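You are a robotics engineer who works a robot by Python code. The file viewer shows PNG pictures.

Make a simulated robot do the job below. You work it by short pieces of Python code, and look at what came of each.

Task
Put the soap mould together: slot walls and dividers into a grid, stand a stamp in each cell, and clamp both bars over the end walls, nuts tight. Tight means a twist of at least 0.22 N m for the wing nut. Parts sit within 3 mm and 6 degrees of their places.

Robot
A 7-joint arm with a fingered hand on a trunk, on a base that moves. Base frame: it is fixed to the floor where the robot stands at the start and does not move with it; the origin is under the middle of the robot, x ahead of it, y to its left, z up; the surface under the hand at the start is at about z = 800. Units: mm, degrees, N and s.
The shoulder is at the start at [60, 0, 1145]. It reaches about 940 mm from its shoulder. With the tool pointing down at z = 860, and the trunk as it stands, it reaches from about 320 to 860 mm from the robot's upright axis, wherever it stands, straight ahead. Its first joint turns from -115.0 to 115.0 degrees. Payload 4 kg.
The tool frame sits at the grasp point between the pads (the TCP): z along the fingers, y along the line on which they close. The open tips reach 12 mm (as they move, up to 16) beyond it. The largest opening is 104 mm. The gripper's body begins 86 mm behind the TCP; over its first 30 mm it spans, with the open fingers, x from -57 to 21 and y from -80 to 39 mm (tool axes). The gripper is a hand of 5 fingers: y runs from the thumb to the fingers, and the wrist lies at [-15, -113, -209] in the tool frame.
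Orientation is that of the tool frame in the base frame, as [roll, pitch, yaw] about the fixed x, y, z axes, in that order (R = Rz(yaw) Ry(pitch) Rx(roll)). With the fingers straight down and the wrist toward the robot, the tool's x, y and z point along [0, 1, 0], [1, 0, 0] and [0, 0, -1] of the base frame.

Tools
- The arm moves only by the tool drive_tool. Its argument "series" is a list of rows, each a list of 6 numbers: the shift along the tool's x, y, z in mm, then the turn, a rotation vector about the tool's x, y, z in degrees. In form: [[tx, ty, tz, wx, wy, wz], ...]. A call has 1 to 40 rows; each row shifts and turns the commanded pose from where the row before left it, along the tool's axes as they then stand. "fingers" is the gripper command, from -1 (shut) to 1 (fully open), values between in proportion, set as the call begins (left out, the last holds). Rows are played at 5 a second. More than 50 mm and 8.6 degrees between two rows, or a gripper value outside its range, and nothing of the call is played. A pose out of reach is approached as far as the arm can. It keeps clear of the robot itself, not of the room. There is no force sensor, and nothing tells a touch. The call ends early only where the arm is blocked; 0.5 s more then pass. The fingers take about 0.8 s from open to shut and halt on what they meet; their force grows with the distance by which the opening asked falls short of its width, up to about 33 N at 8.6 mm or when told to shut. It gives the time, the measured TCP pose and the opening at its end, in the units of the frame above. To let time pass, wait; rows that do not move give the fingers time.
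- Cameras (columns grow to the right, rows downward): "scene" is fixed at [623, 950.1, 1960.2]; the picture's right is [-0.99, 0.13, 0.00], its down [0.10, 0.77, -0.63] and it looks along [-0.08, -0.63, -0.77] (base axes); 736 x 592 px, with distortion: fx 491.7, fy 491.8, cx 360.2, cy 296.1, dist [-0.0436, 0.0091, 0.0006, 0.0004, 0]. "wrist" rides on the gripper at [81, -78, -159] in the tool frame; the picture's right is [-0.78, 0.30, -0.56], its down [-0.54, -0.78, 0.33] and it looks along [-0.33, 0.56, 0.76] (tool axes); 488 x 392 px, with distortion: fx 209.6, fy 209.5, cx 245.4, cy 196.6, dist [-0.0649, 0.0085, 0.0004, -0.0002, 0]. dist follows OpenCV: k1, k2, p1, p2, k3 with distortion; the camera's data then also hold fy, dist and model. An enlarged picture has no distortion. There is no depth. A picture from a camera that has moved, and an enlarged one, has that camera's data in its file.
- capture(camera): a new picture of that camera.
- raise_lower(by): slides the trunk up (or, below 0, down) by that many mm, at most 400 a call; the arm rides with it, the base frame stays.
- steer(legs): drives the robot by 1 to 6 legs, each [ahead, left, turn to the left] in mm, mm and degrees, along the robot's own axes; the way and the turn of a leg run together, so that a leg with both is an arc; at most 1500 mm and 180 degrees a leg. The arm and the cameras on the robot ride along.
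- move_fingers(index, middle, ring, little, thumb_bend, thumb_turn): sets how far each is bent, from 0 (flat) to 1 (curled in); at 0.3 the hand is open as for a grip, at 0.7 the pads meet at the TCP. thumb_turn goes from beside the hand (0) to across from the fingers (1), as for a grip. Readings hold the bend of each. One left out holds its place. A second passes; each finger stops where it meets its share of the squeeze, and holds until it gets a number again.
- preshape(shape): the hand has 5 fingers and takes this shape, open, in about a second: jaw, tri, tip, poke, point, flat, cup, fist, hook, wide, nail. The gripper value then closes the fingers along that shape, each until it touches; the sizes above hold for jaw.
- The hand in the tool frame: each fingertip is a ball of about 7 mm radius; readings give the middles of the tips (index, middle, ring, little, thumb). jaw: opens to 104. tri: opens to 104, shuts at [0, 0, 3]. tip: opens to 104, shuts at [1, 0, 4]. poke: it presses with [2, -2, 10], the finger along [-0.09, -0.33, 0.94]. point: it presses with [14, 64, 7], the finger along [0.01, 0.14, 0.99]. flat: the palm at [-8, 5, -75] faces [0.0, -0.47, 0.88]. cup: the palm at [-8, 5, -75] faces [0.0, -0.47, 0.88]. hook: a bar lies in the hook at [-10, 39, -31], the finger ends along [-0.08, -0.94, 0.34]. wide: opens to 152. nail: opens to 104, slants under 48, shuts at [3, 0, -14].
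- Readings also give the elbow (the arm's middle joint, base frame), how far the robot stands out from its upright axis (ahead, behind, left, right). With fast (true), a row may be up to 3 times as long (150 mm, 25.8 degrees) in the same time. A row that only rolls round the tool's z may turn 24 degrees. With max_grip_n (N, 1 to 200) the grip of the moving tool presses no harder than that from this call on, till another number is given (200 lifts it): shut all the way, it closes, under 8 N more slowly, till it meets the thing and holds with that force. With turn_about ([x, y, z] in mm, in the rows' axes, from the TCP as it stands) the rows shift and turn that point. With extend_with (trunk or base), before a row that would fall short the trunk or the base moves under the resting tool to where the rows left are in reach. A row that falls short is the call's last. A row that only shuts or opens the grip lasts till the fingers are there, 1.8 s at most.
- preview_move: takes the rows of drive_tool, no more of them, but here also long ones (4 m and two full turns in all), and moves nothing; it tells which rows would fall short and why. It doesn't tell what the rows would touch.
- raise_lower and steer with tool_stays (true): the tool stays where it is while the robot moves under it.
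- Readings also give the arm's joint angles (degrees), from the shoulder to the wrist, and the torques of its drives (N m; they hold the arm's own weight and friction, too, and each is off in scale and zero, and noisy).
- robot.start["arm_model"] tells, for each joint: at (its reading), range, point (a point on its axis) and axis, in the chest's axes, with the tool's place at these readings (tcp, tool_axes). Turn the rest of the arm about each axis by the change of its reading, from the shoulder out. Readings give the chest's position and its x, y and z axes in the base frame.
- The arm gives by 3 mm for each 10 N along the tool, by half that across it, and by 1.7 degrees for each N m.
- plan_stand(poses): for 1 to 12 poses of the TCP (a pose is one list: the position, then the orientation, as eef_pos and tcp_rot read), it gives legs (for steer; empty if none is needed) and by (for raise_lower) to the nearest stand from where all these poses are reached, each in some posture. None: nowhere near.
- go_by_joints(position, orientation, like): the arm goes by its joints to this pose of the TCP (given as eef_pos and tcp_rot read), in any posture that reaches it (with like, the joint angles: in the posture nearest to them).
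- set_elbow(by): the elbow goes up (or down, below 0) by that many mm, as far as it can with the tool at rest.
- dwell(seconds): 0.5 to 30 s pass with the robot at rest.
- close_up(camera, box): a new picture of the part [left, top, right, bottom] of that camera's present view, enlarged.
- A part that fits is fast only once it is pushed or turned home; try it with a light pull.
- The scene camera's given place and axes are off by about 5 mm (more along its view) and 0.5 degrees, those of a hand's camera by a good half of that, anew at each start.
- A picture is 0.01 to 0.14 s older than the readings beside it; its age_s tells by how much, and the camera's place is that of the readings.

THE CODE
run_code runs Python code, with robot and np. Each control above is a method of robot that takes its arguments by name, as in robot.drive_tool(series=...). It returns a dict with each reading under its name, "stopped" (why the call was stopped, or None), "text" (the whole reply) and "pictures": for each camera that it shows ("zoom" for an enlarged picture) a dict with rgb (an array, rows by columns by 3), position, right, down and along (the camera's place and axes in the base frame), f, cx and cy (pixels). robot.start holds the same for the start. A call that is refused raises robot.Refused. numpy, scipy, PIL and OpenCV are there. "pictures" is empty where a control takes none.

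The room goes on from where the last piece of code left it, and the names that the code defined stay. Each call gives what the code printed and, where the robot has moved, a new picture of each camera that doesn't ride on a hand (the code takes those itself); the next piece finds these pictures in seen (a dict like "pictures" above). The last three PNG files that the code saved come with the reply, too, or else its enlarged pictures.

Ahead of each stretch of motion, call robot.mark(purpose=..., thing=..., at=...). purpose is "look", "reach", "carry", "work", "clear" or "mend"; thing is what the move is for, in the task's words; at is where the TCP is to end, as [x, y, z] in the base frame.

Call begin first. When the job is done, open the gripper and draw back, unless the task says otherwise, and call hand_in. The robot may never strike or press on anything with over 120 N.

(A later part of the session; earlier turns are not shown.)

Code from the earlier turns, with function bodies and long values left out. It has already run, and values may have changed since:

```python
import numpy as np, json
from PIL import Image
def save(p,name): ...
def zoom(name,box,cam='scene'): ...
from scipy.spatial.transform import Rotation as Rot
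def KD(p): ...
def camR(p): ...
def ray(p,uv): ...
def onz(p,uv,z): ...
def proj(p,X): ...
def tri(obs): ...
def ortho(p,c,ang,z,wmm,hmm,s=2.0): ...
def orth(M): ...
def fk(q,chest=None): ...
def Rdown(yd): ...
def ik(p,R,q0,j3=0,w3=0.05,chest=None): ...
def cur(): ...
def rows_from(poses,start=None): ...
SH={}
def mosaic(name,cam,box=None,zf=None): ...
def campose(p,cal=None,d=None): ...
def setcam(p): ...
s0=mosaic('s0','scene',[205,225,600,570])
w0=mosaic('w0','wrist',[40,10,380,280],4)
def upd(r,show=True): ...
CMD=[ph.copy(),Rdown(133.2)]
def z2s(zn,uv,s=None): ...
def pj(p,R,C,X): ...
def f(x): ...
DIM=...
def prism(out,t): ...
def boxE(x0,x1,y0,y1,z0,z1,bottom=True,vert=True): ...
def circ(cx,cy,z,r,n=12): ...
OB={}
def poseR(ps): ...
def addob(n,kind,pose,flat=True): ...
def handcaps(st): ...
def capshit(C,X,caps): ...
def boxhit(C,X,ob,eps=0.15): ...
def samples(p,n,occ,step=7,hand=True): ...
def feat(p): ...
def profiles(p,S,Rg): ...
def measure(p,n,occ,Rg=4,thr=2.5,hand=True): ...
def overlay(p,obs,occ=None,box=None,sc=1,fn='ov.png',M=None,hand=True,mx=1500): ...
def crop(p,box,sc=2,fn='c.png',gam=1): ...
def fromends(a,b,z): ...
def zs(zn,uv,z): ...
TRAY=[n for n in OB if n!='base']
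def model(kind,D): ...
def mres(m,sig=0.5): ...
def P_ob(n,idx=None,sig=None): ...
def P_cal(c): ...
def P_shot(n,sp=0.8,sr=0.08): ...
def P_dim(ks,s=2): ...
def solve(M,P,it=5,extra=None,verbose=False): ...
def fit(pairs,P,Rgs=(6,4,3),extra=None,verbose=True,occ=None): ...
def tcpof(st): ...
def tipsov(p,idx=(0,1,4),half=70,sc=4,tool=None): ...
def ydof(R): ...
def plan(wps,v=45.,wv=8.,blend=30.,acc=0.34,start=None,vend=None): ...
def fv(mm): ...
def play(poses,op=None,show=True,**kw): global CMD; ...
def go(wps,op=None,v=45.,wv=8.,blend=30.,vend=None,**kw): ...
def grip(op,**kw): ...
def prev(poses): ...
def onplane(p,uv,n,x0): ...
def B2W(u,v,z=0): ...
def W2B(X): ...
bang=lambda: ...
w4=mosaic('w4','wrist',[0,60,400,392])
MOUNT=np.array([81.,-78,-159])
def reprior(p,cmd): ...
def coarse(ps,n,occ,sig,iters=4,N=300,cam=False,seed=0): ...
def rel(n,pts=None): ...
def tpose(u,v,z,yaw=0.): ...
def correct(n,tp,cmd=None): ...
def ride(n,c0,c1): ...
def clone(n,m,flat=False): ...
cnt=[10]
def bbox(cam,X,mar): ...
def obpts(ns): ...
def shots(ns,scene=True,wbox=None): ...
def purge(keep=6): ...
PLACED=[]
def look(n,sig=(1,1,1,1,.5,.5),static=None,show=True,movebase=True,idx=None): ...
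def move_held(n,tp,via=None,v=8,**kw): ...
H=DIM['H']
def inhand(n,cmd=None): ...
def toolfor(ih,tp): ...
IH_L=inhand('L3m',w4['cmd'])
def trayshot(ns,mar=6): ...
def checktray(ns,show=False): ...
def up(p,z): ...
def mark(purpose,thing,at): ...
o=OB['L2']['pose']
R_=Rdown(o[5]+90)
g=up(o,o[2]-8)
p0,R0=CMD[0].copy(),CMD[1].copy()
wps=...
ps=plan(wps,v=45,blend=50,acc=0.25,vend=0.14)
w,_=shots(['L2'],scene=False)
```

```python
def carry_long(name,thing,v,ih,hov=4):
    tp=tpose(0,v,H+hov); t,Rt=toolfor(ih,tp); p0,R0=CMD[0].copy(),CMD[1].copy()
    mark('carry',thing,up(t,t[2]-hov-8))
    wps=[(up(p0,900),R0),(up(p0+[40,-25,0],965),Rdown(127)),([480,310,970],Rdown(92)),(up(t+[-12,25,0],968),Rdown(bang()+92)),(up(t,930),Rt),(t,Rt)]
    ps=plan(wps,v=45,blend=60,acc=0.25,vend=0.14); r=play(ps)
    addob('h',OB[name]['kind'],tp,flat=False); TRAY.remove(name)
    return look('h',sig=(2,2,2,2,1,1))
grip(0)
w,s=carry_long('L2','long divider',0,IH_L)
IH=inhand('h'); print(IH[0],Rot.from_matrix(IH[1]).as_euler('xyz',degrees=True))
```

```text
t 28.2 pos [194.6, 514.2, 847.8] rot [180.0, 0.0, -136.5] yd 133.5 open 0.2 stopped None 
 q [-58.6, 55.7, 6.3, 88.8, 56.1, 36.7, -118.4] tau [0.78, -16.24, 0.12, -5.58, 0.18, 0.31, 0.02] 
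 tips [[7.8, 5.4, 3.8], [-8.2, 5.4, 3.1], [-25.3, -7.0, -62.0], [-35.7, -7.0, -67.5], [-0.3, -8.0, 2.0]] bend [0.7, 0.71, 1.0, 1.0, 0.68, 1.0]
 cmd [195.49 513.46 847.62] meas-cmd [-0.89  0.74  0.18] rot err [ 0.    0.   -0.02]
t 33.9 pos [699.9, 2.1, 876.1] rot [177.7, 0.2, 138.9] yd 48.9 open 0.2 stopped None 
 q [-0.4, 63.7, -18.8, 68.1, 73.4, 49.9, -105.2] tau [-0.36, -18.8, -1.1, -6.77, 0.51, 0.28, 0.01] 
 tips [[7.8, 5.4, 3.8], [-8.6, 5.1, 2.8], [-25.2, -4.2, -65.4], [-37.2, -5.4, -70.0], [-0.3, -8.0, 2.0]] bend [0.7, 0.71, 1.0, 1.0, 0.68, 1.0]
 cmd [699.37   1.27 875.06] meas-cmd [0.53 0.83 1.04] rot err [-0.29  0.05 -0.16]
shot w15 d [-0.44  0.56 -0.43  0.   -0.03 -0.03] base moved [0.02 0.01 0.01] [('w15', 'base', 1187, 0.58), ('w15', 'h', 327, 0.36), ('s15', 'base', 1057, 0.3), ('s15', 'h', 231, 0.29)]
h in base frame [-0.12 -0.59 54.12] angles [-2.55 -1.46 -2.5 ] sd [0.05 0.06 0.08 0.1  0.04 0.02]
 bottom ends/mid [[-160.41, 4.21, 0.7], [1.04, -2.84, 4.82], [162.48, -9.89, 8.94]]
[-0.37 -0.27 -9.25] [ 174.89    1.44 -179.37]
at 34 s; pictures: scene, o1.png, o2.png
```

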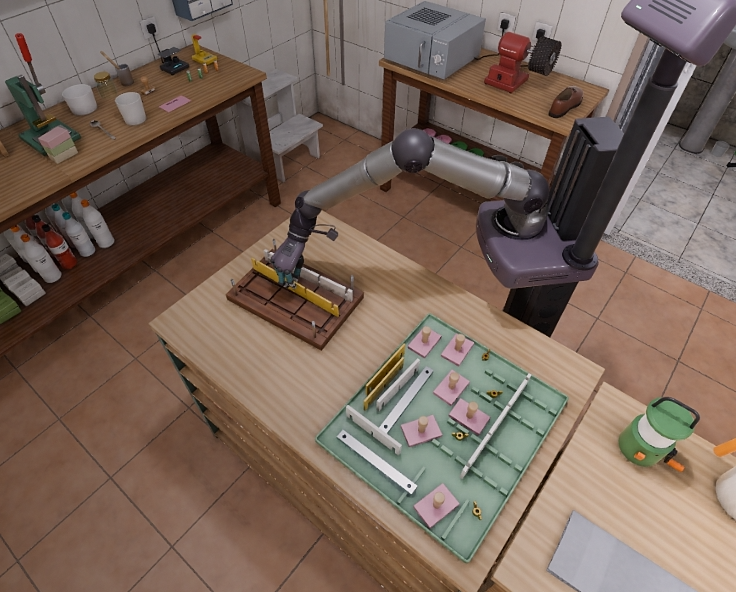

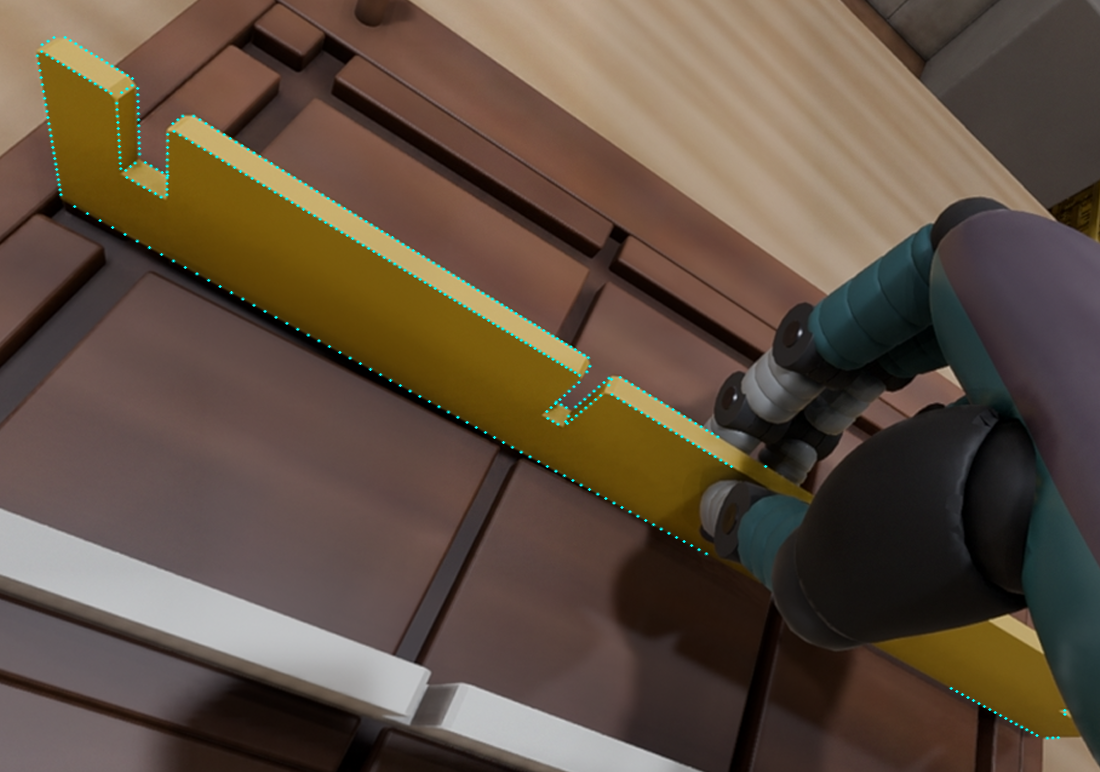

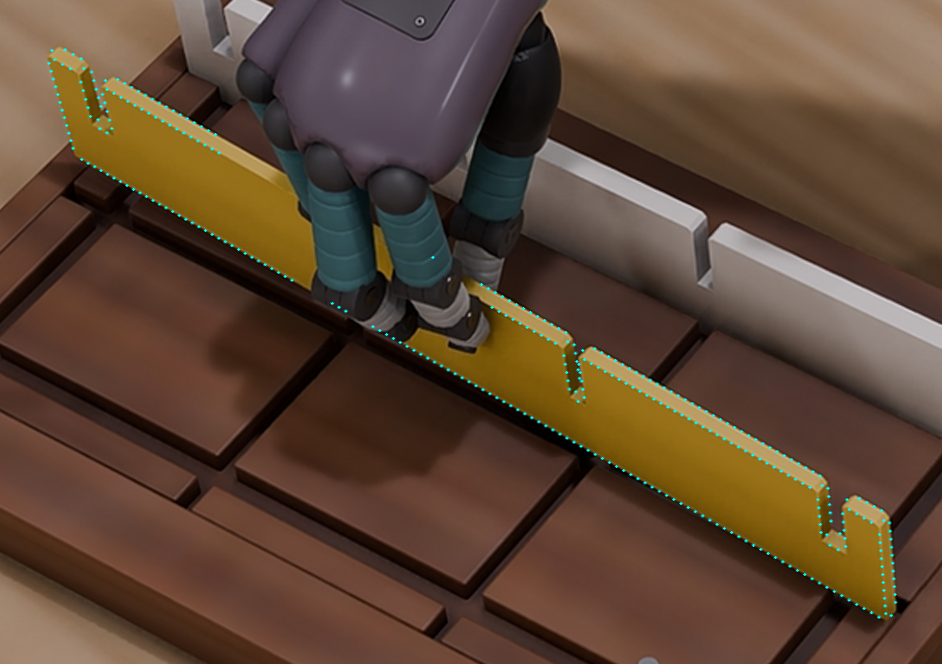

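```python
move_held('h',tpose(0,0,H+2.5),v=5,wv=2)
w,s=look('h',show=False)
```

```text
t 35.3 pos [700.6, 1.9, 872.9] rot [174.9, -1.5, 141.5] yd 51.4 open 0.2 stopped None 
 q [2.1, 65.2, -16.9, 66.1, 73.8, 53.4, -107.6] tau [-0.14, -18.84, -0.86, -7.04, 0.59, 0.34, 0.0] 
 tips [[7.8, 5.4, 3.8], [-8.6, 5.1, 2.8], [-25.2, -4.2, -65.4], [-37.2, -5.4, -70.0], [-0.3, -8.0, 2.0]] bend [0.7, 0.71, 1.0, 1.0, 0.68, 1.0]
 cmd [699.88   2.12 872.86] meas-cmd [ 0.72 -0.22  0.04] rot err [ 0.06  0.11 -0.12]
shot w16 d [-0.57 -0.72 -0.26  0.15 -0.02  0.01] base moved [-0.01 -0.01 -0.01] [('w16', 'base', 1257, 0.76), ('w16', 'h', 318, 0.41), ('s16', 'base', 1009, 0.28), ('s16', 'h', 251, 0.32)]
h in base frame [-0.51  0.18 52.09] angles [ 0.16 -0.15  0.03] sd [0.05 0.06 0.08 0.1  0.04 0.02]
 bottom ends/mid [[-162.03, 0.23, 2.3], [-0.38, 0.32, 2.73], [161.27, 0.41, 3.16]]
at 35 s; pictures: scene, 176_zoom.png, 177_zoom.png, 178_zoom.png
```

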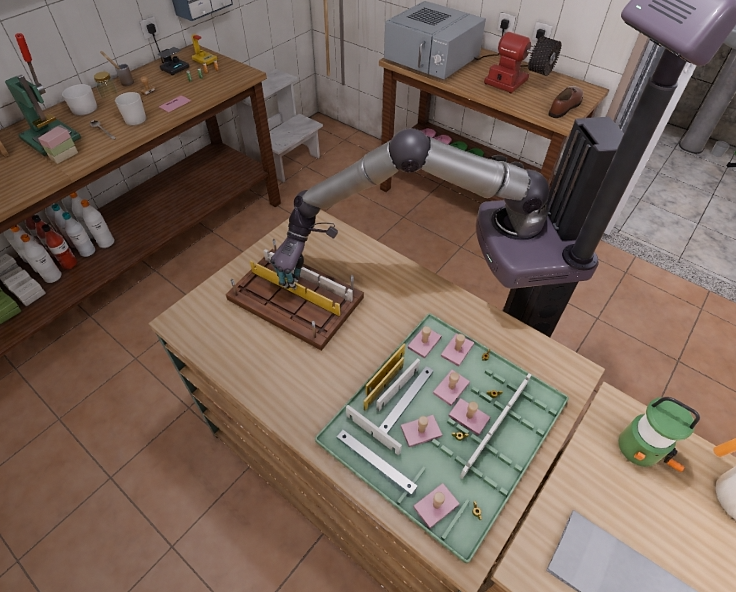

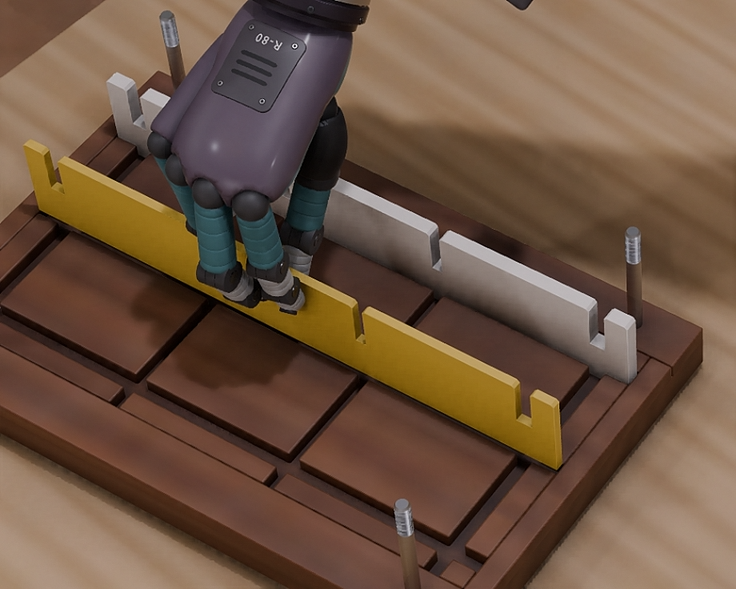

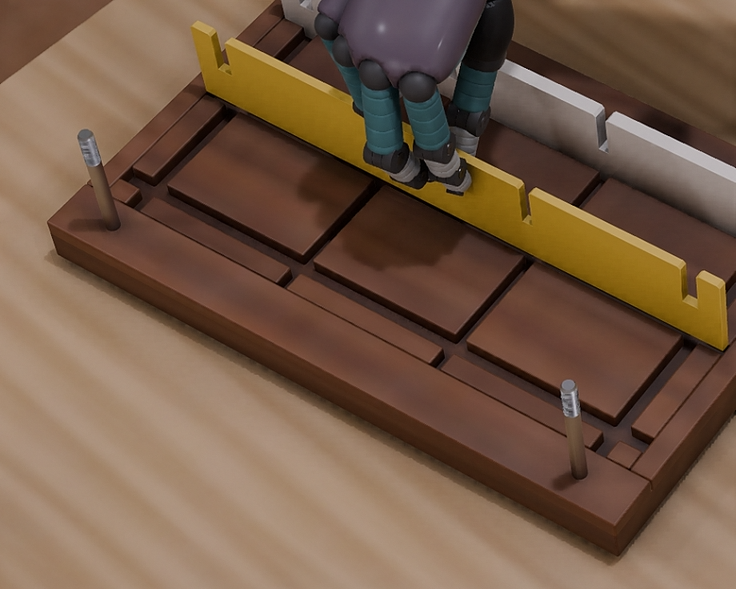

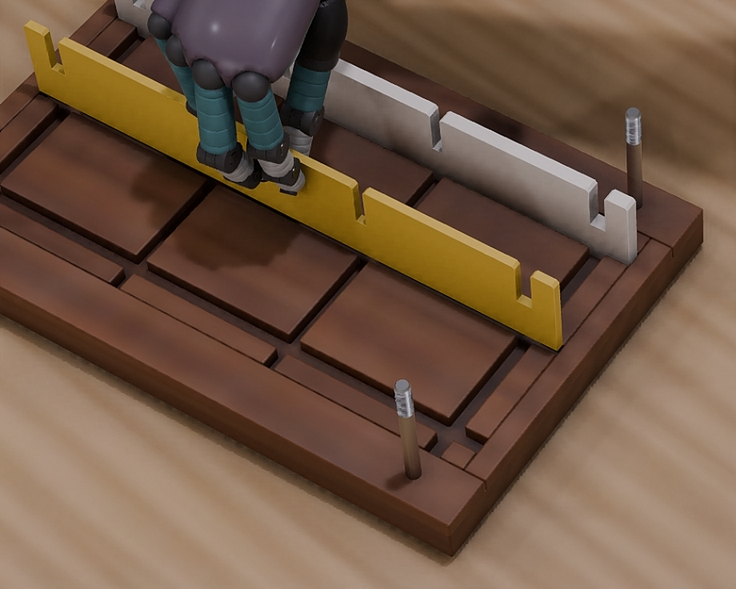

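```python
move_held('h',tpose(0,0,H-8.3),via=[tpose(0,0,H+1.2)],v=3)
w,s=look('h',sig=(1,1,2,1,.5,.3))
```

```text
t 36.7 pos [701.1, 1.3, 866.6] rot [174.7, -1.4, 141.7] yd 51.6 open 0.2 stopped None 
 q [2.5, 66.2, -16.5, 65.4, 74.1, 53.0, -108.2] tau [0.17, -15.3, -1.24, -5.41, 0.11, -0.48, -0.03] 
 tips [[7.8, 5.4, 3.8], [-8.6, 5.1, 2.8], [-25.2, -4.2, -65.4], [-37.2, -5.4, -70.0], [-0.3, -8.0, 2.0]] bend [0.7, 0.71, 1.0, 1.0, 0.68, 1.0]
 cmd [700.13   1.65 861.83] meas-cmd [ 0.97 -0.35  4.77] rot err [ 0.18 -0.31  0.11]
shot w17 d [ 0.88 -2.05 -1.25  0.14 -0.02  0.01] base moved [-0.02 -0.01  0.01] [('w17', 'base', 1265, 0.74), ('w17', 'h', 254, 0.41), ('s17', 'base', 1078, 0.28), ('s17', 'h', 183, 0.33)]
h in base frame [-0.01  0.95 45.94] angles [-0.61 -1.3  -0.01] sd [0.05 0.06 0.08 0.12 0.04 0.02]
 bottom ends/mid [[-160.49, 0.44, -7.08], [1.12, 0.43, -3.41], [162.72, 0.41, 0.26]]
at 37 s; pictures: scene, o1.png, o2.png
```

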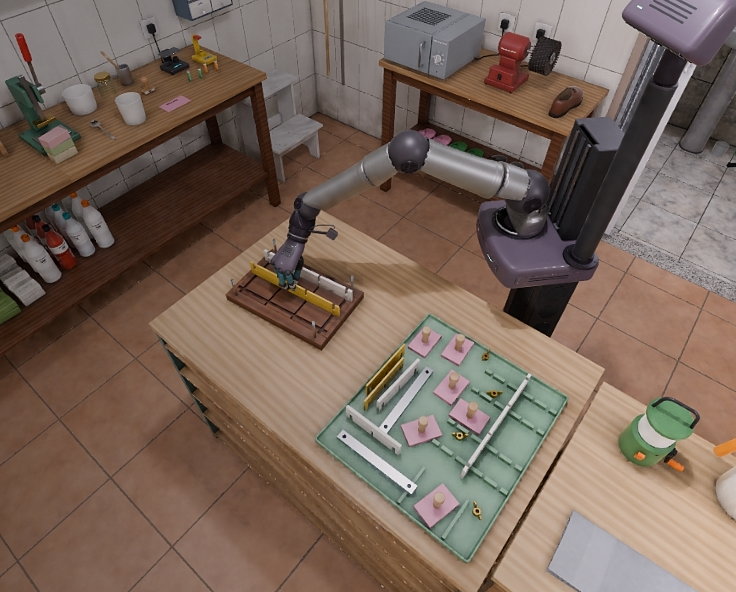

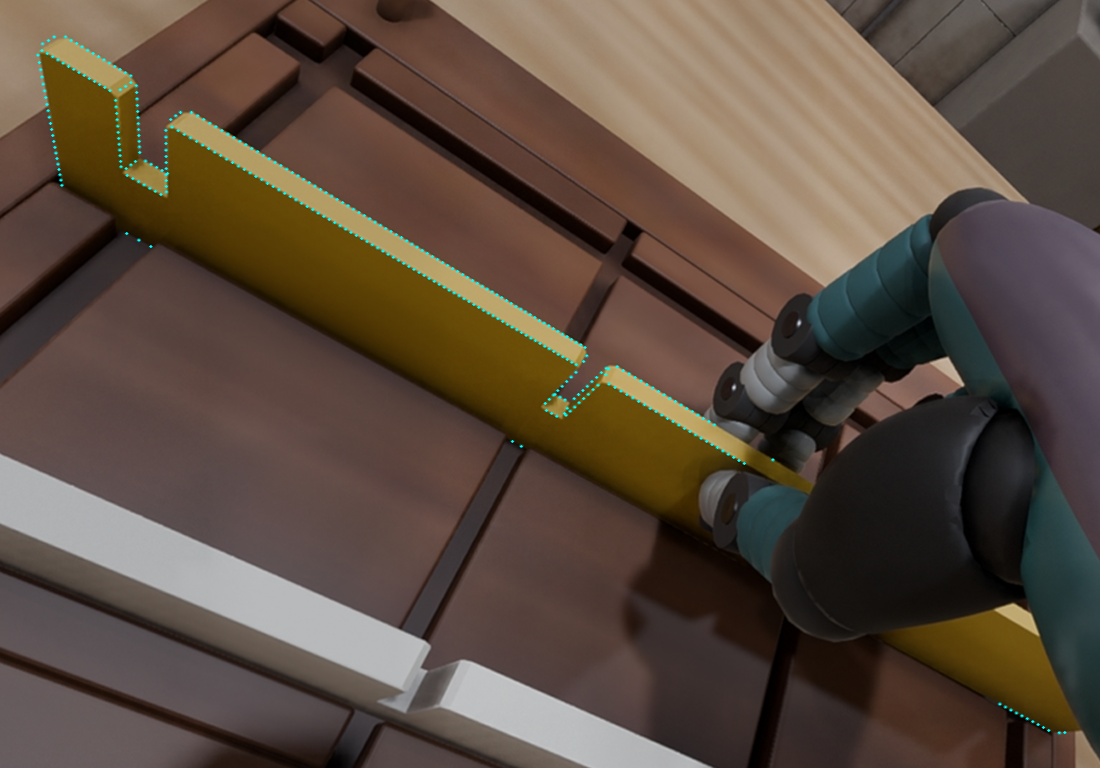

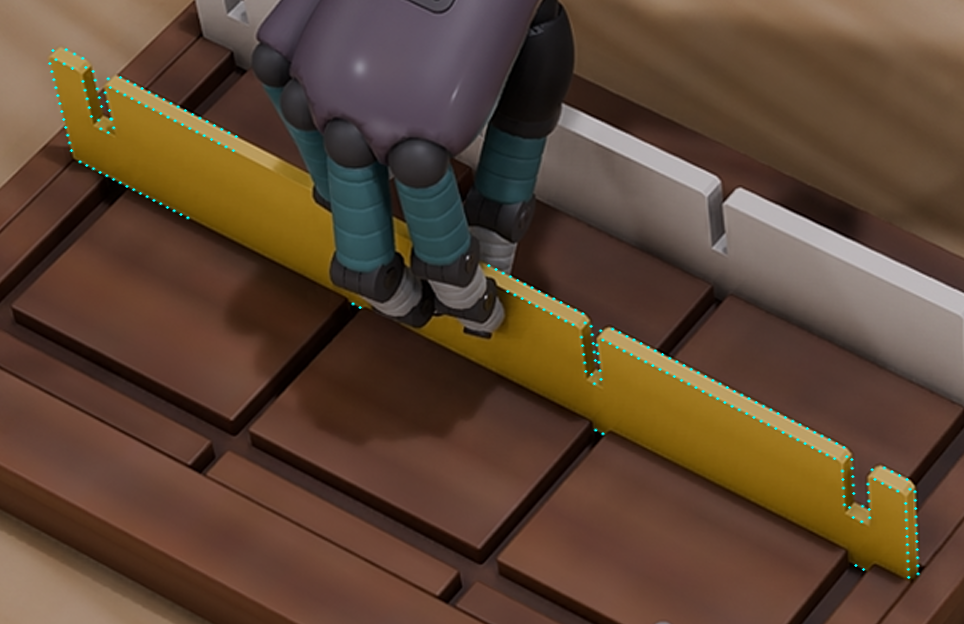

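```python
def dB(du,dv,dz): return poseR(OB['base']['pose'])@np.array([du,dv,dz],float)
mark('mend','long divider',CMD[0]+dB(-1,0,0))
p0,R0=CMD[0].copy(),CMD[1].copy()
r=play([(p0+dB(-0.5,-0.1,2.5),R0),(p0+dB(-1.5,-0.2,3.5),R0),(p0+dB(-1.6,-0.2,2.5),R0),(p0+dB(-1.3,-0.2,1),R0),(p0+dB(-0.8,-0.2,0),R0)])
OB['h']['pose'][:]=tpose(0,0,42.5)
w,s=look('h',sig=(1,1,2,1,.7,.3))
```

```text
t 38.0 pos [699.6, 0.3, 863.3] rot [174.8, -1.4, 141.6] yd 51.5 open 0.2 stopped None 
 q [2.5, 66.2, -16.2, 65.9, 74.2, 52.6, -108.6] tau [-0.67, -17.71, -0.43, -5.86, 0.3, 0.91, 0.08] 
 tips [[7.8, 5.4, 3.8], [-8.6, 5.1, 2.8], [-25.2, -4.2, -65.4], [-37.2, -5.4, -70.0], [-0.3, -8.0, 2.0]] bend [0.7, 0.71, 1.0, 1.0, 0.68, 1.0]
 cmd [699.38   2.   861.83] meas-cmd [ 0.22 -1.7   1.47] rot err [ 0.1  -0.25  0.01]
shot w18 d [-0.13 -1.11 -0.2   0.12  0.06  0.03] base moved [-0.01 -0.02  0.  ] [('w18', 'base', 1259, 0.66), ('w18', 'h', 249, 0.41), ('s18', 'base', 1082, 0.32), ('s18', 'h', 171, 0.34)]
h in base frame [-0.3   0.05 42.25] angles [-0.28  0.02 -0.06] sd [0.05 0.06 0.08 0.12 0.04 0.02]
 bottom ends/mid [[-161.97, -0.01, -7.06], [-0.32, -0.19, -7.11], [161.33, -0.37, -7.17]]
at 38 s; pictures: scene, o1.png, o2.png
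```

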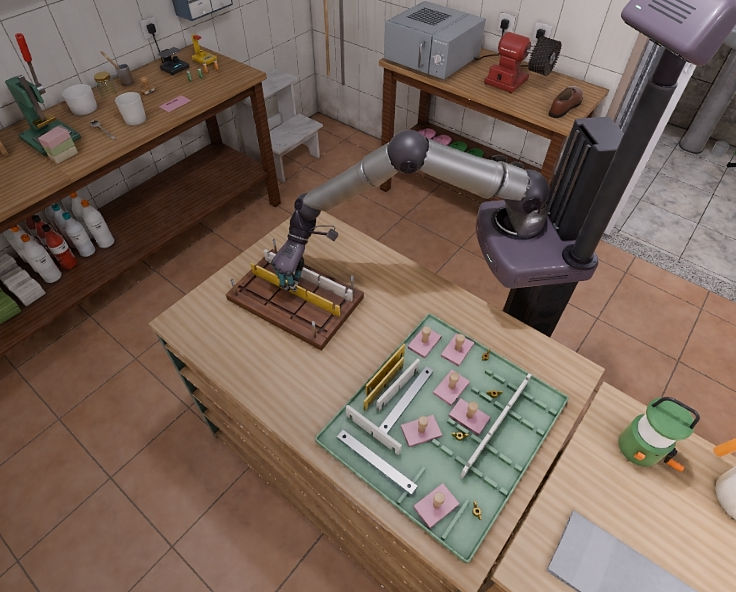

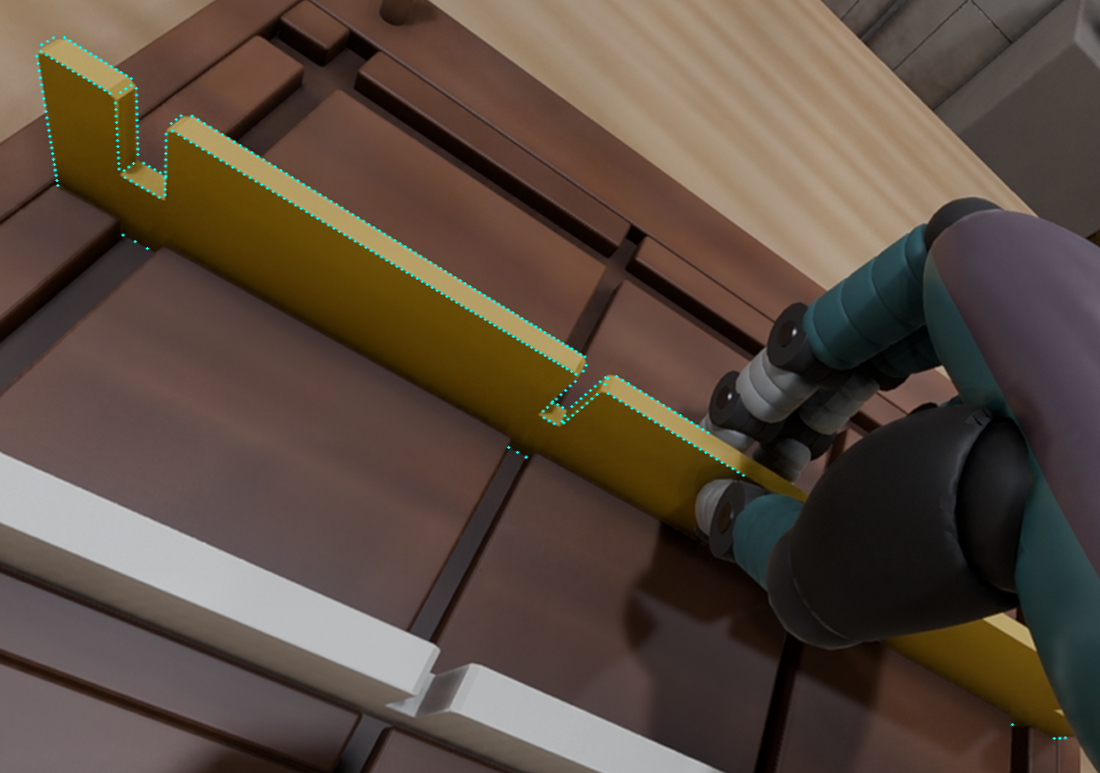

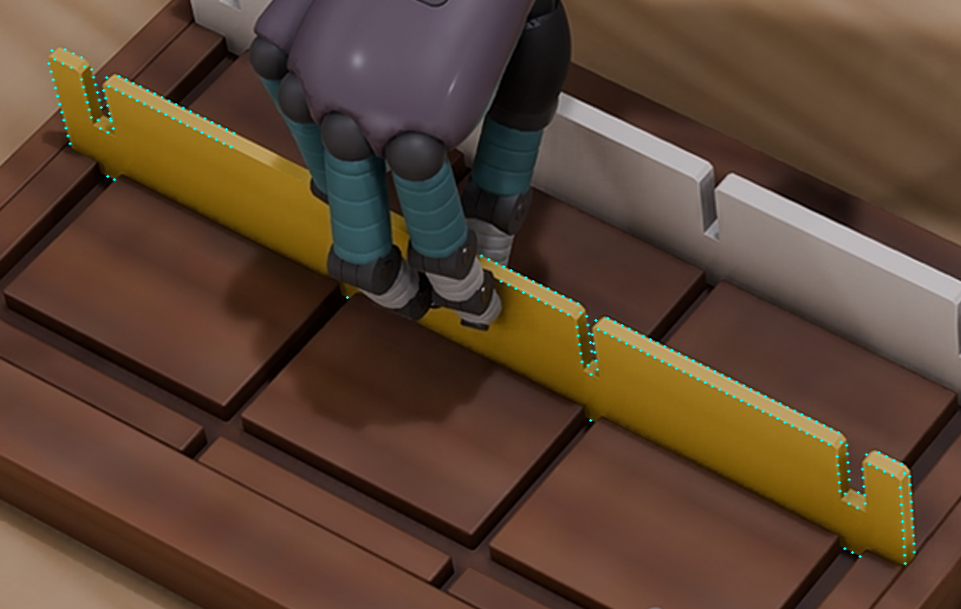

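```python
clone('h','mL2'); PLACED.append('mL2')
checktray(['L1'])
mark('clear','long divider',up(CMD[0],930))
grip(20,show=False)
o=OB['L1']['pose']; R_=Rdown(o[5]+90); g=up(o,o[2]-7.5)
p0,R0=CMD[0].copy(),CMD[1].copy()
wps=[(up(p0,900),R0),(up(p0+[-15,30,0],945),Rdown(54)),([490,290,950],Rdown(92)),(up(g+[22,-15,0],935),Rdown(130)),(up(g,885),R_),(g,R_)]
ps=plan(wps,v=45,blend=50,acc=0.25,vend=0.14)
mark('reach','second long wall',g)
r=play(ps)
grip(0)
IHm=(np.array([-0.4,0,-8.3]),Rot.from_euler('xyz',[177,0.3,179.2],degrees=True).as_matrix())
w,s=carry_long('L1','second long wall',66.5,IHm,hov=7)
IH=inhand('h'); print(IH[0],Rot.from_matrix(IH[1]).as_euler('xyz',degrees=True))
```

```text
L1 302 / 354 res 0.21 [222.96 484.3  855.44   0.     0.    43.54] moved [-0.04 -0.05  0.01]
t 44.6 pos [221.8, 486.3, 848.1] rot [-179.9, 0.0, -136.5] yd 133.5 open 21.2 stopped None 
 q [-54.5, 54.7, 5.8, 91.3, 55.9, 38.3, -122.4] tau [0.15, -15.73, 0.83, -5.1, 0.37, 0.45, 0.0] 
 tips [[8.7, 17.3, 3.6], [-9.6, 17.0, 3.7], [-25.0, -6.9, -54.8], [-35.8, -8.8, -63.0], [0.1, -17.5, 3.4]] bend [0.62, 0.63, 0.95, 0.96, 0.62, 1.0]
 cmd [222.96 484.3  847.94] meas-cmd [-1.16  2.    0.16] rot err [-0.07 -0.07 -0.04]
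t 46.1 pos [221.7, 486.5, 847.9] rot [-179.9, 0.0, -136.5] yd 133.5 open 1.5 stopped None 
 q [-54.5, 54.7, 5.9, 91.3, 56.0, 38.2, -122.4] tau [-0.01, -15.82, 0.67, -4.97, 0.28, 0.53, 0.02] 
 tips [[9.1, 6.7, 3.9], [-10.6, 6.6, 3.5], [-24.6, -7.5, -59.2], [-36.0, -7.7, -64.7], [-0.8, -8.5, 2.3]] bend [0.69, 0.7, 0.97, 0.99, 0.68, 1.0]
 cmd [222.96 484.3  847.94] meas-cmd [-1.26  2.2  -0.04] rot err [-0.07 -0.07 -0.04]
t 51.6 pos [743.5, 51.5, 878.3] rot [177.2, -0.4, 140.2] yd 50.2 open 0.0 stopped None 
 q [-3.3, 68.8, -17.9, 55.9, 69.0, 50.2, -94.3] tau [0.15, -20.1, -1.01, -7.84, 0.49, 0.26, 0.07] 
 tips [[9.2, 6.4, 3.6], [-8.3, 7.3, 4.0], [-26.0, -4.8, -65.3], [-37.5, -5.4, -70.5], [1.0, -9.7, 3.9]] bend [0.7, 0.7, 1.0, 1.0, 0.68, 1.0]
 cmd [741.52  53.06 878.25] meas-cmd [ 1.98 -1.56  0.05] rot err [-0.11  0.17  0.11]
shot w20 d [-0.82 -0.05 -0.06 -0.14 -0.11 -0.06] base moved [ 0.04 -0.03 -0.04] [('w20', 'base', 1001, 0.55), ('w20', 'h', 327, 0.29), ('s20', 'base', 825, 0.29), ('s20', 'h', 252, 0.28)]
h in base frame [-0.89 66.33 56.62] angles [ 0.01 -0.36  1.51] sd [0.05 0.06 0.08 0.1  0.04 0.02]
 bottom ends/mid [[-162.18, 62.1, 6.25], [-0.59, 66.35, 7.26], [161.01, 70.6, 8.27]]
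[ 0.4  -0.17 -8.57] [177.     0.58 177.71]
at 52 s; pictures: scene, o1.png, o2.png
```

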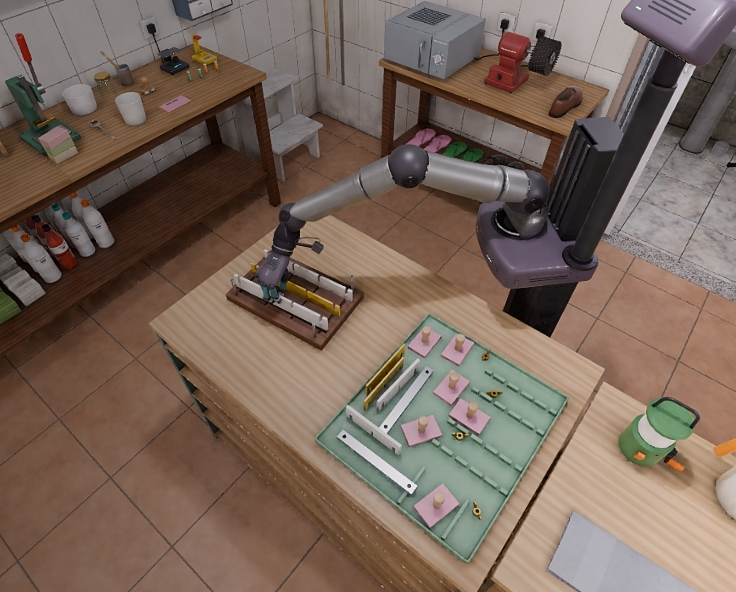

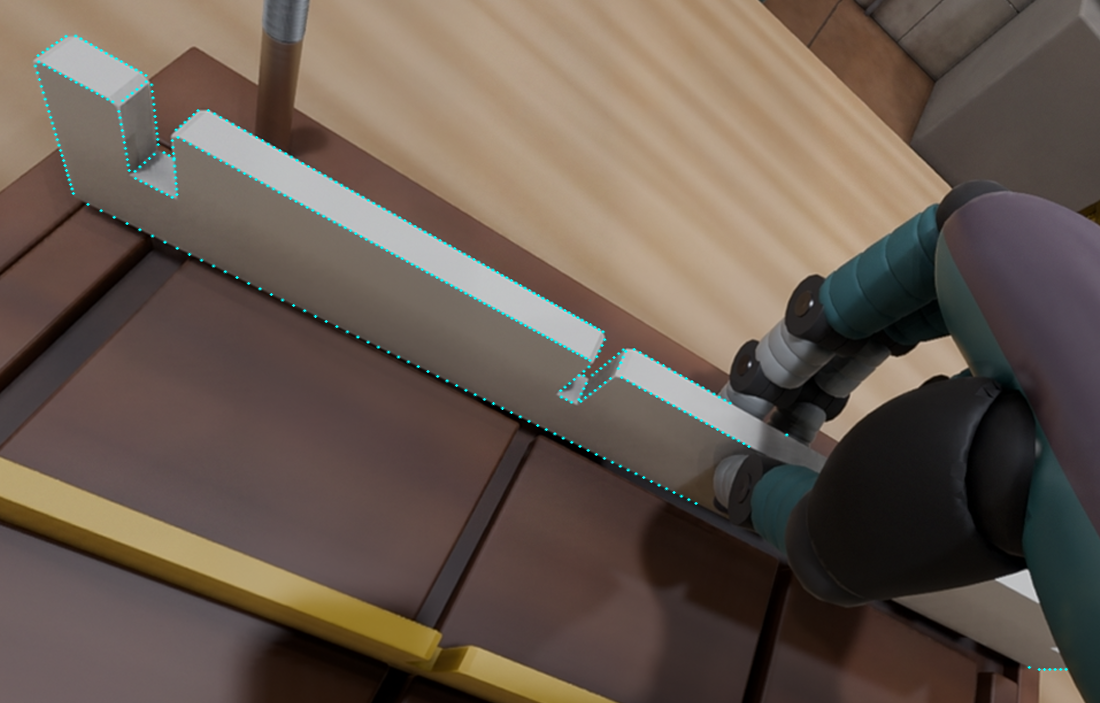

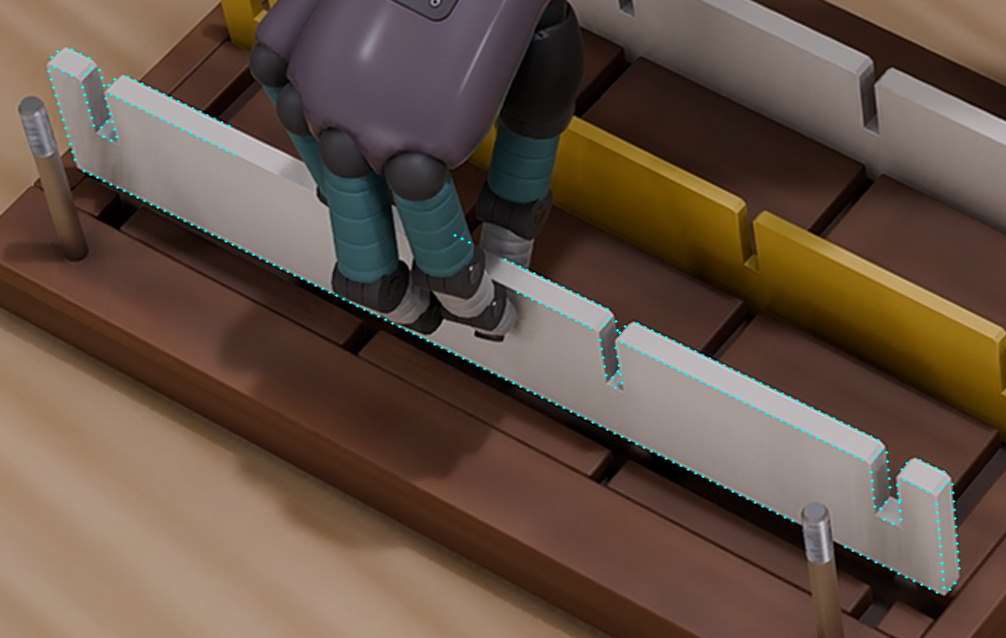

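```python
move_held('h',tpose(0,66.5,H+2),v=4,wv=2)
w,s=look('h',show=False); Image.fromarray(np.zeros((8,8,3),np.uint8)).save('o1.png')
```

```text
t 52.8 pos [742.1, 52.5, 872.7] rot [177.0, -0.5, 138.4] yd 48.4 open 0.6 stopped None 
 q [-4.0, 69.3, -19.0, 56.5, 71.0, 49.3, -94.2] tau [-0.53, -20.06, -1.15, -7.27, 0.59, 0.24, 0.05] 
 tips [[7.2, 5.7, 4.3], [-8.3, 7.3, 4.0], [-26.0, -4.8, -65.3], [-37.5, -5.4, -70.5], [-0.1, -8.9, 1.2]] bend [0.7, 0.7, 1.0, 1.0, 0.68, 1.0]
 cmd [742.28  52.64 872.98] meas-cmd [-0.18 -0.14 -0.28] rot err [-0.11 -0.17 -0.18]
shot w21 d [ 0.02  0.23 -0.37 -0.11 -0.16 -0.03] base moved [-0.03 -0.03  0.  ] [('w21', 'base', 979, 0.58), ('w21', 'h', 325, 0.26), ('s21', 'base', 797, 0.34), ('s21', 'h', 251, 0.31)]
h in base frame [-1.04 66.95 51.51] angles [ 0.06  0.43 -1.17] sd [0.05 0.06 0.09 0.1  0.04 0.02]
 bottom ends/mid [[-163.03, 70.31, 3.37], [-1.41, 67.01, 2.15], [160.2, 63.71, 0.92]]
at 53 s; pictures: scene, o1.png
```

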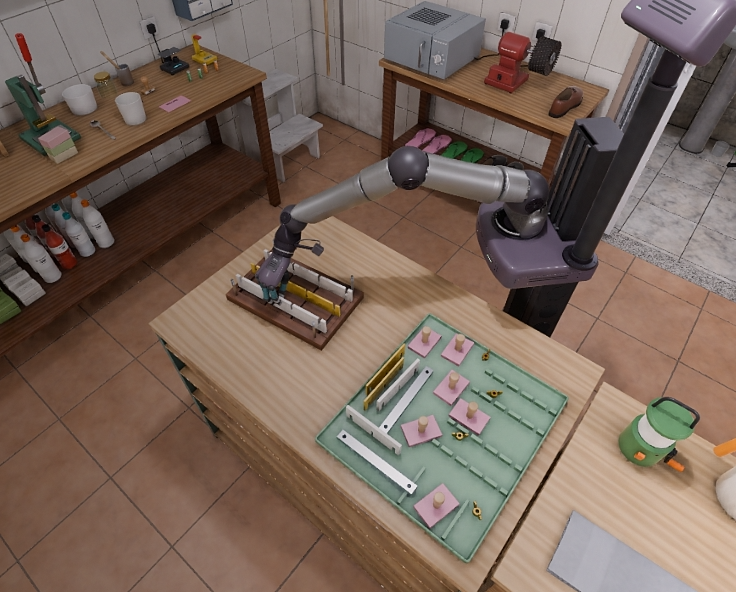

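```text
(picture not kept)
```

```python
def blank(): Image.fromarray(np.zeros((8,8,3),np.uint8)).save('o1.png')
move_held('h',tpose(0,66.5,H+2),v=4,wv=1.2)
w,s=look('h',show=False); blank()
```

```text
t 53.8 pos [743.3, 50.5, 873.6] rot [176.9, -0.3, 139.7] yd 49.7 open 0.6 stopped None 
 q [-3.6, 69.6, -18.9, 55.7, 70.6, 50.1, -95.0] tau [0.08, -20.81, -0.91, -7.22, 0.61, 0.04, 0.02] 
 tips [[7.2, 5.7, 4.3], [-8.3, 7.3, 4.0], [-26.0, -4.8, -65.3], [-37.5, -5.4, -70.5], [-0.1, -8.9, 1.2]] bend [0.7, 0.7, 1.0, 1.0, 0.68, 1.0]
 cmd [742.86  51.61 872.85] meas-cmd [ 0.44 -1.11  0.75] rot err [ 0.16 -0.09 -0.05]
shot w22 d [-0.2   0.3   0.01 -0.14 -0.1  -0.08] base moved [ 0.01  0.01 -0.01] [('w22', 'base', 1001, 0.52), ('w22', 'h', 328, 0.26), ('s22', 'base', 800, 0.34), ('s22', 'h', 253, 0.32)]
h in base frame [ 0.77 66.01 51.37] angles [0.08 0.12 0.1 ] sd [0.05 0.06 0.09 0.1  0.04 0.02]
 bottom ends/mid [[-160.98, 65.79, 2.34], [0.67, 66.08, 2.01], [162.32, 66.37, 1.68]]
at 54 s; pictures: scene, o1.png
```

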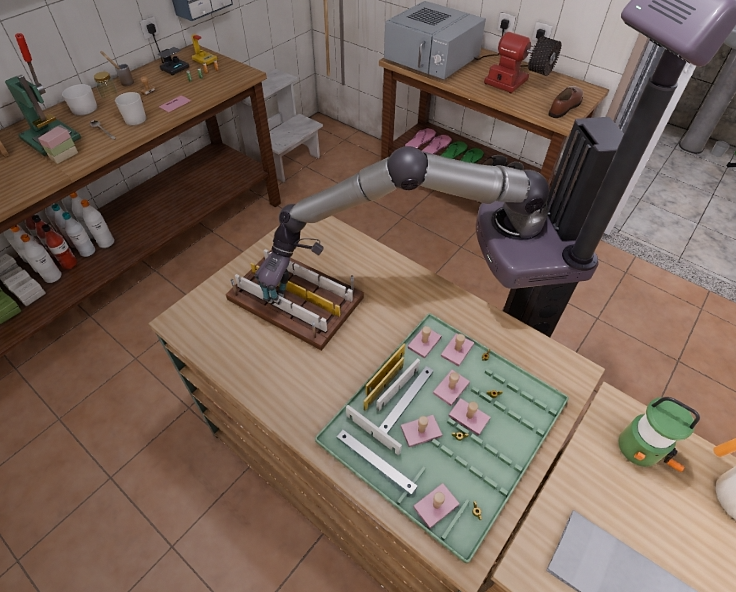

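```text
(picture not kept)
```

```python
def partial(n,tp,k):
    o=OB[n]['pose']; t=o+(tp-o)*k; t[2]=tp[2]; return t
t1=partial('h',tpose(0,66.5,H+1),0.7); t2=t1.copy(); t2[2]-=9.3
move_held('h',t2,via=[t1],v=3)
w,s=look('h',sig=(1,1,2,1,.7,.3))
```

```text
t 55.4 pos [744.1, 52.0, 864.1] rot [176.9, -0.2, 139.8] yd 49.8 open 0.5 stopped None 
 q [-3.5, 70.6, -18.4, 55.4, 70.9, 49.4, -95.7] tau [-0.89, -19.24, -0.82, -7.48, 0.48, 0.07, 0.06] 
 tips [[8.4, 5.5, 4.1], [-9.5, 6.9, 3.3], [-26.0, -4.8, -65.3], [-37.5, -5.4, -70.5], [0.5, -9.8, 1.8]] bend [0.7, 0.7, 1.0, 1.0, 0.68, 1.0]
 cmd [742.66  52.2  862.54] meas-cmd [ 1.44 -0.2   1.56] rot err [ 0.19 -0.14  0.12]
shot w23 d [-0.08 -0.18 -0.27 -0.11 -0.07  0.  ] base moved [0.03 0.05 0.01] [('w23', 'base', 960, 0.63), ('w23', 'h', 266, 0.35), ('s23', 'base', 813, 0.25), ('s23', 'h', 172, 0.31)]
h in base frame [-0.11 67.09 41.97] angles [-0.41  0.02 -0.02] sd [0.05 0.06 0.09 0.12 0.04 0.02]
 bottom ends/mid [[-161.77, 66.79, -7.34], [-0.12, 66.74, -7.4], [161.53, 66.68, -7.45]]
at 55 s; pictures: scene, o1.png, o2.png
```

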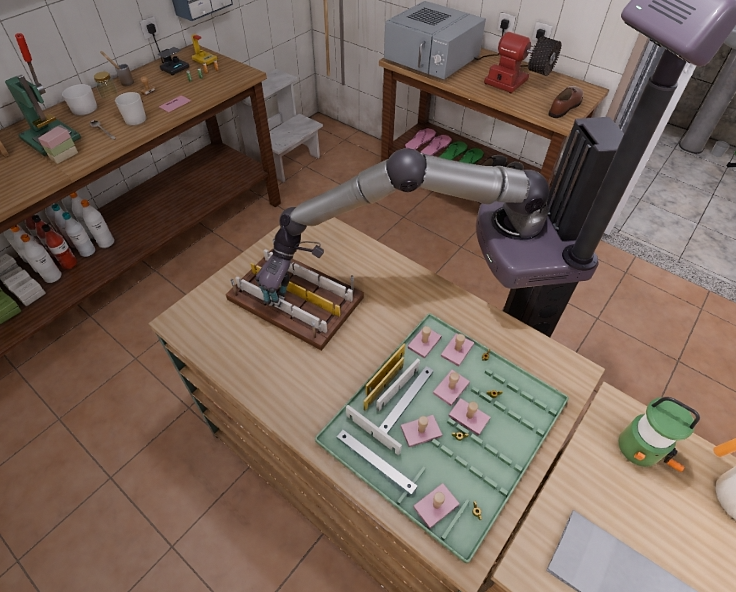

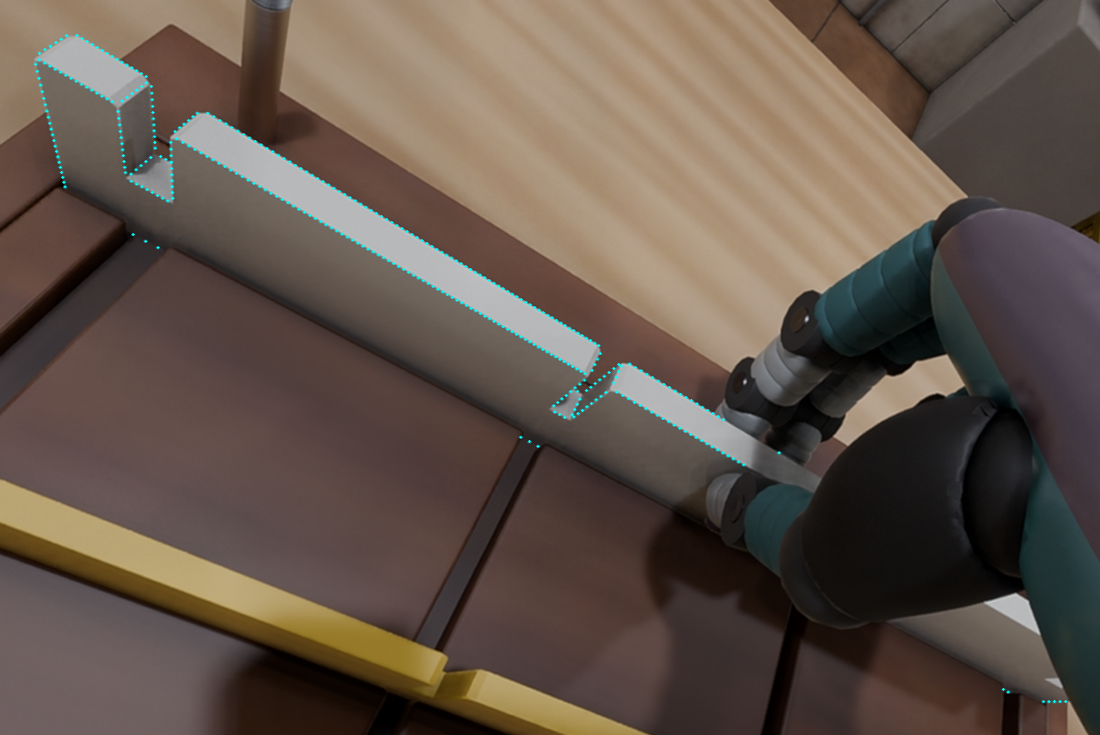

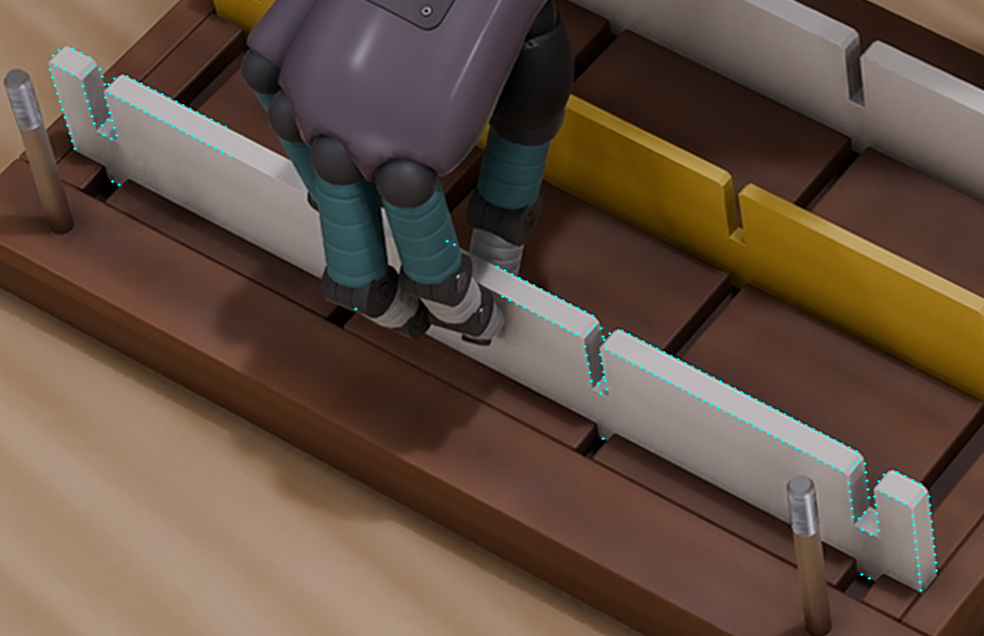

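```python
clone('h','mL1'); PLACED.append('mL1')
checktray(['W1','W2','Y2','Y1'])
def Rtilt(yd,t): return Rdown(yd)@Rot.from_euler('x',-t,degrees=True).as_matrix()
print('tilt dir',Rtilt(0,3)[:,2])
o=OB['W1']['pose']; R_=Rtilt(o[5]-90,3); g=up(o,o[2]-7)-R_[:,0]*25
p0,R0=CMD[0].copy(),CMD[1].copy()
wps=[(up(p0,900),R0),(up(p0+[-15,30,0],940),R0),(up(g+[20,-40,0],935),R_),(up(g,885),R_),(g,R_)]
ps=plan(wps,v=45,blend=50,acc=0.25,vend=0.14); prev(ps)
Rm=Rtilt(bang(),3); t=B2W(144,-25,87)
wps2=[(up(g,900),R_),(up(g+[10,-25,0],965),Rtilt(38,3)),(up(t+[-30,60,0],975),Rtilt(-30,3)),(up(t,950),Rm),(t,Rm),(up(t,863),Rm)]
print(robot.preview_move(series=rows_from(wps+wps2))['text'])
blank()
```

```text
W1 208 / 211 res 0.29 [528.69 460.9  856.46   0.     0.   133.5 ] moved [ 0.06  0.02 -0.01]
W2 185 / 190 res 0.29 [445.37 345.6  856.55   0.     0.    40.99] moved [ 0.06 -0.13  0.08]
Y2 185 / 188 res 0.15 [481.85 337.97 856.46   0.     0.    43.79] moved [0.13 0.01 0.08]
Y1 182 / 185 res 0.17 [470.33 295.64 856.62   0.     0.    43.6 ] moved [ 0.13 -0.13  0.02]
tilt dir [ 0.05  0.   -1.  ]
every row is in reach
every row is in reach
fingertips at the last pose, as now bent (base frame): [[806.0, -106.0, 859.0], [796.0, -121.0, 860.0], [773.0, -124.0, 928.0], [766.0, -133.0, 934.0], [788.0, -103.0, 861.0]]
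at 55 s; pictures: scene, o1.png
```

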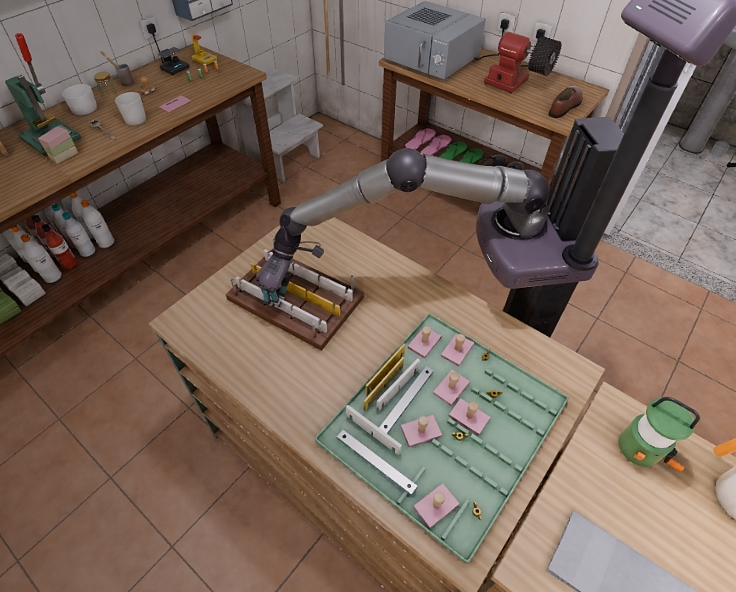

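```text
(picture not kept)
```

```python
mark('clear','second long wall',up(CMD[0],930))
grip(20,show=False)
mark('reach','first end wall',g)
r=play(ps)
w,_=shots(['W1','W2','Y2'],scene=False)
M,sd=fit({w['name']:['W1']},P_shot(w['name'],1,0.1),Rgs=(6,4,3),occ={w['name']:TRAY}); print(w['d'])
overlay(w,['W1','W2','Y2'],TRAY,sc=1,fn='o1.png');
```

```text
t 60.9 pos [547.8, 443.5, 850.7] rot [177.0, 0.0, 133.8] yd 43.8 open 21.1 stopped None 
 q [-43.7, 60.2, -5.3, 78.9, 81.1, 5.4, -80.1] tau [0.03, -17.75, -0.49, -6.77, 0.13, -0.27, 0.0] 
 tips [[8.6, 16.6, 3.8], [-8.3, 17.0, 3.7], [-25.3, -7.4, -55.6], [-36.3, -7.9, -61.4], [0.0, -19.5, 3.0]] bend [0.62, 0.62, 0.95, 0.96, 0.62, 1.0]
 cmd [545.9  442.77 849.46] meas-cmd [1.9  0.73 1.24] rot err [-0.   0.   0.3]
   w25 W1 186 / 198 med|r| 0.27
[ 0.21 -0.15 -0.24  0.05  0.06  0.01]
at 61 s; pictures: scene, o1.png
```

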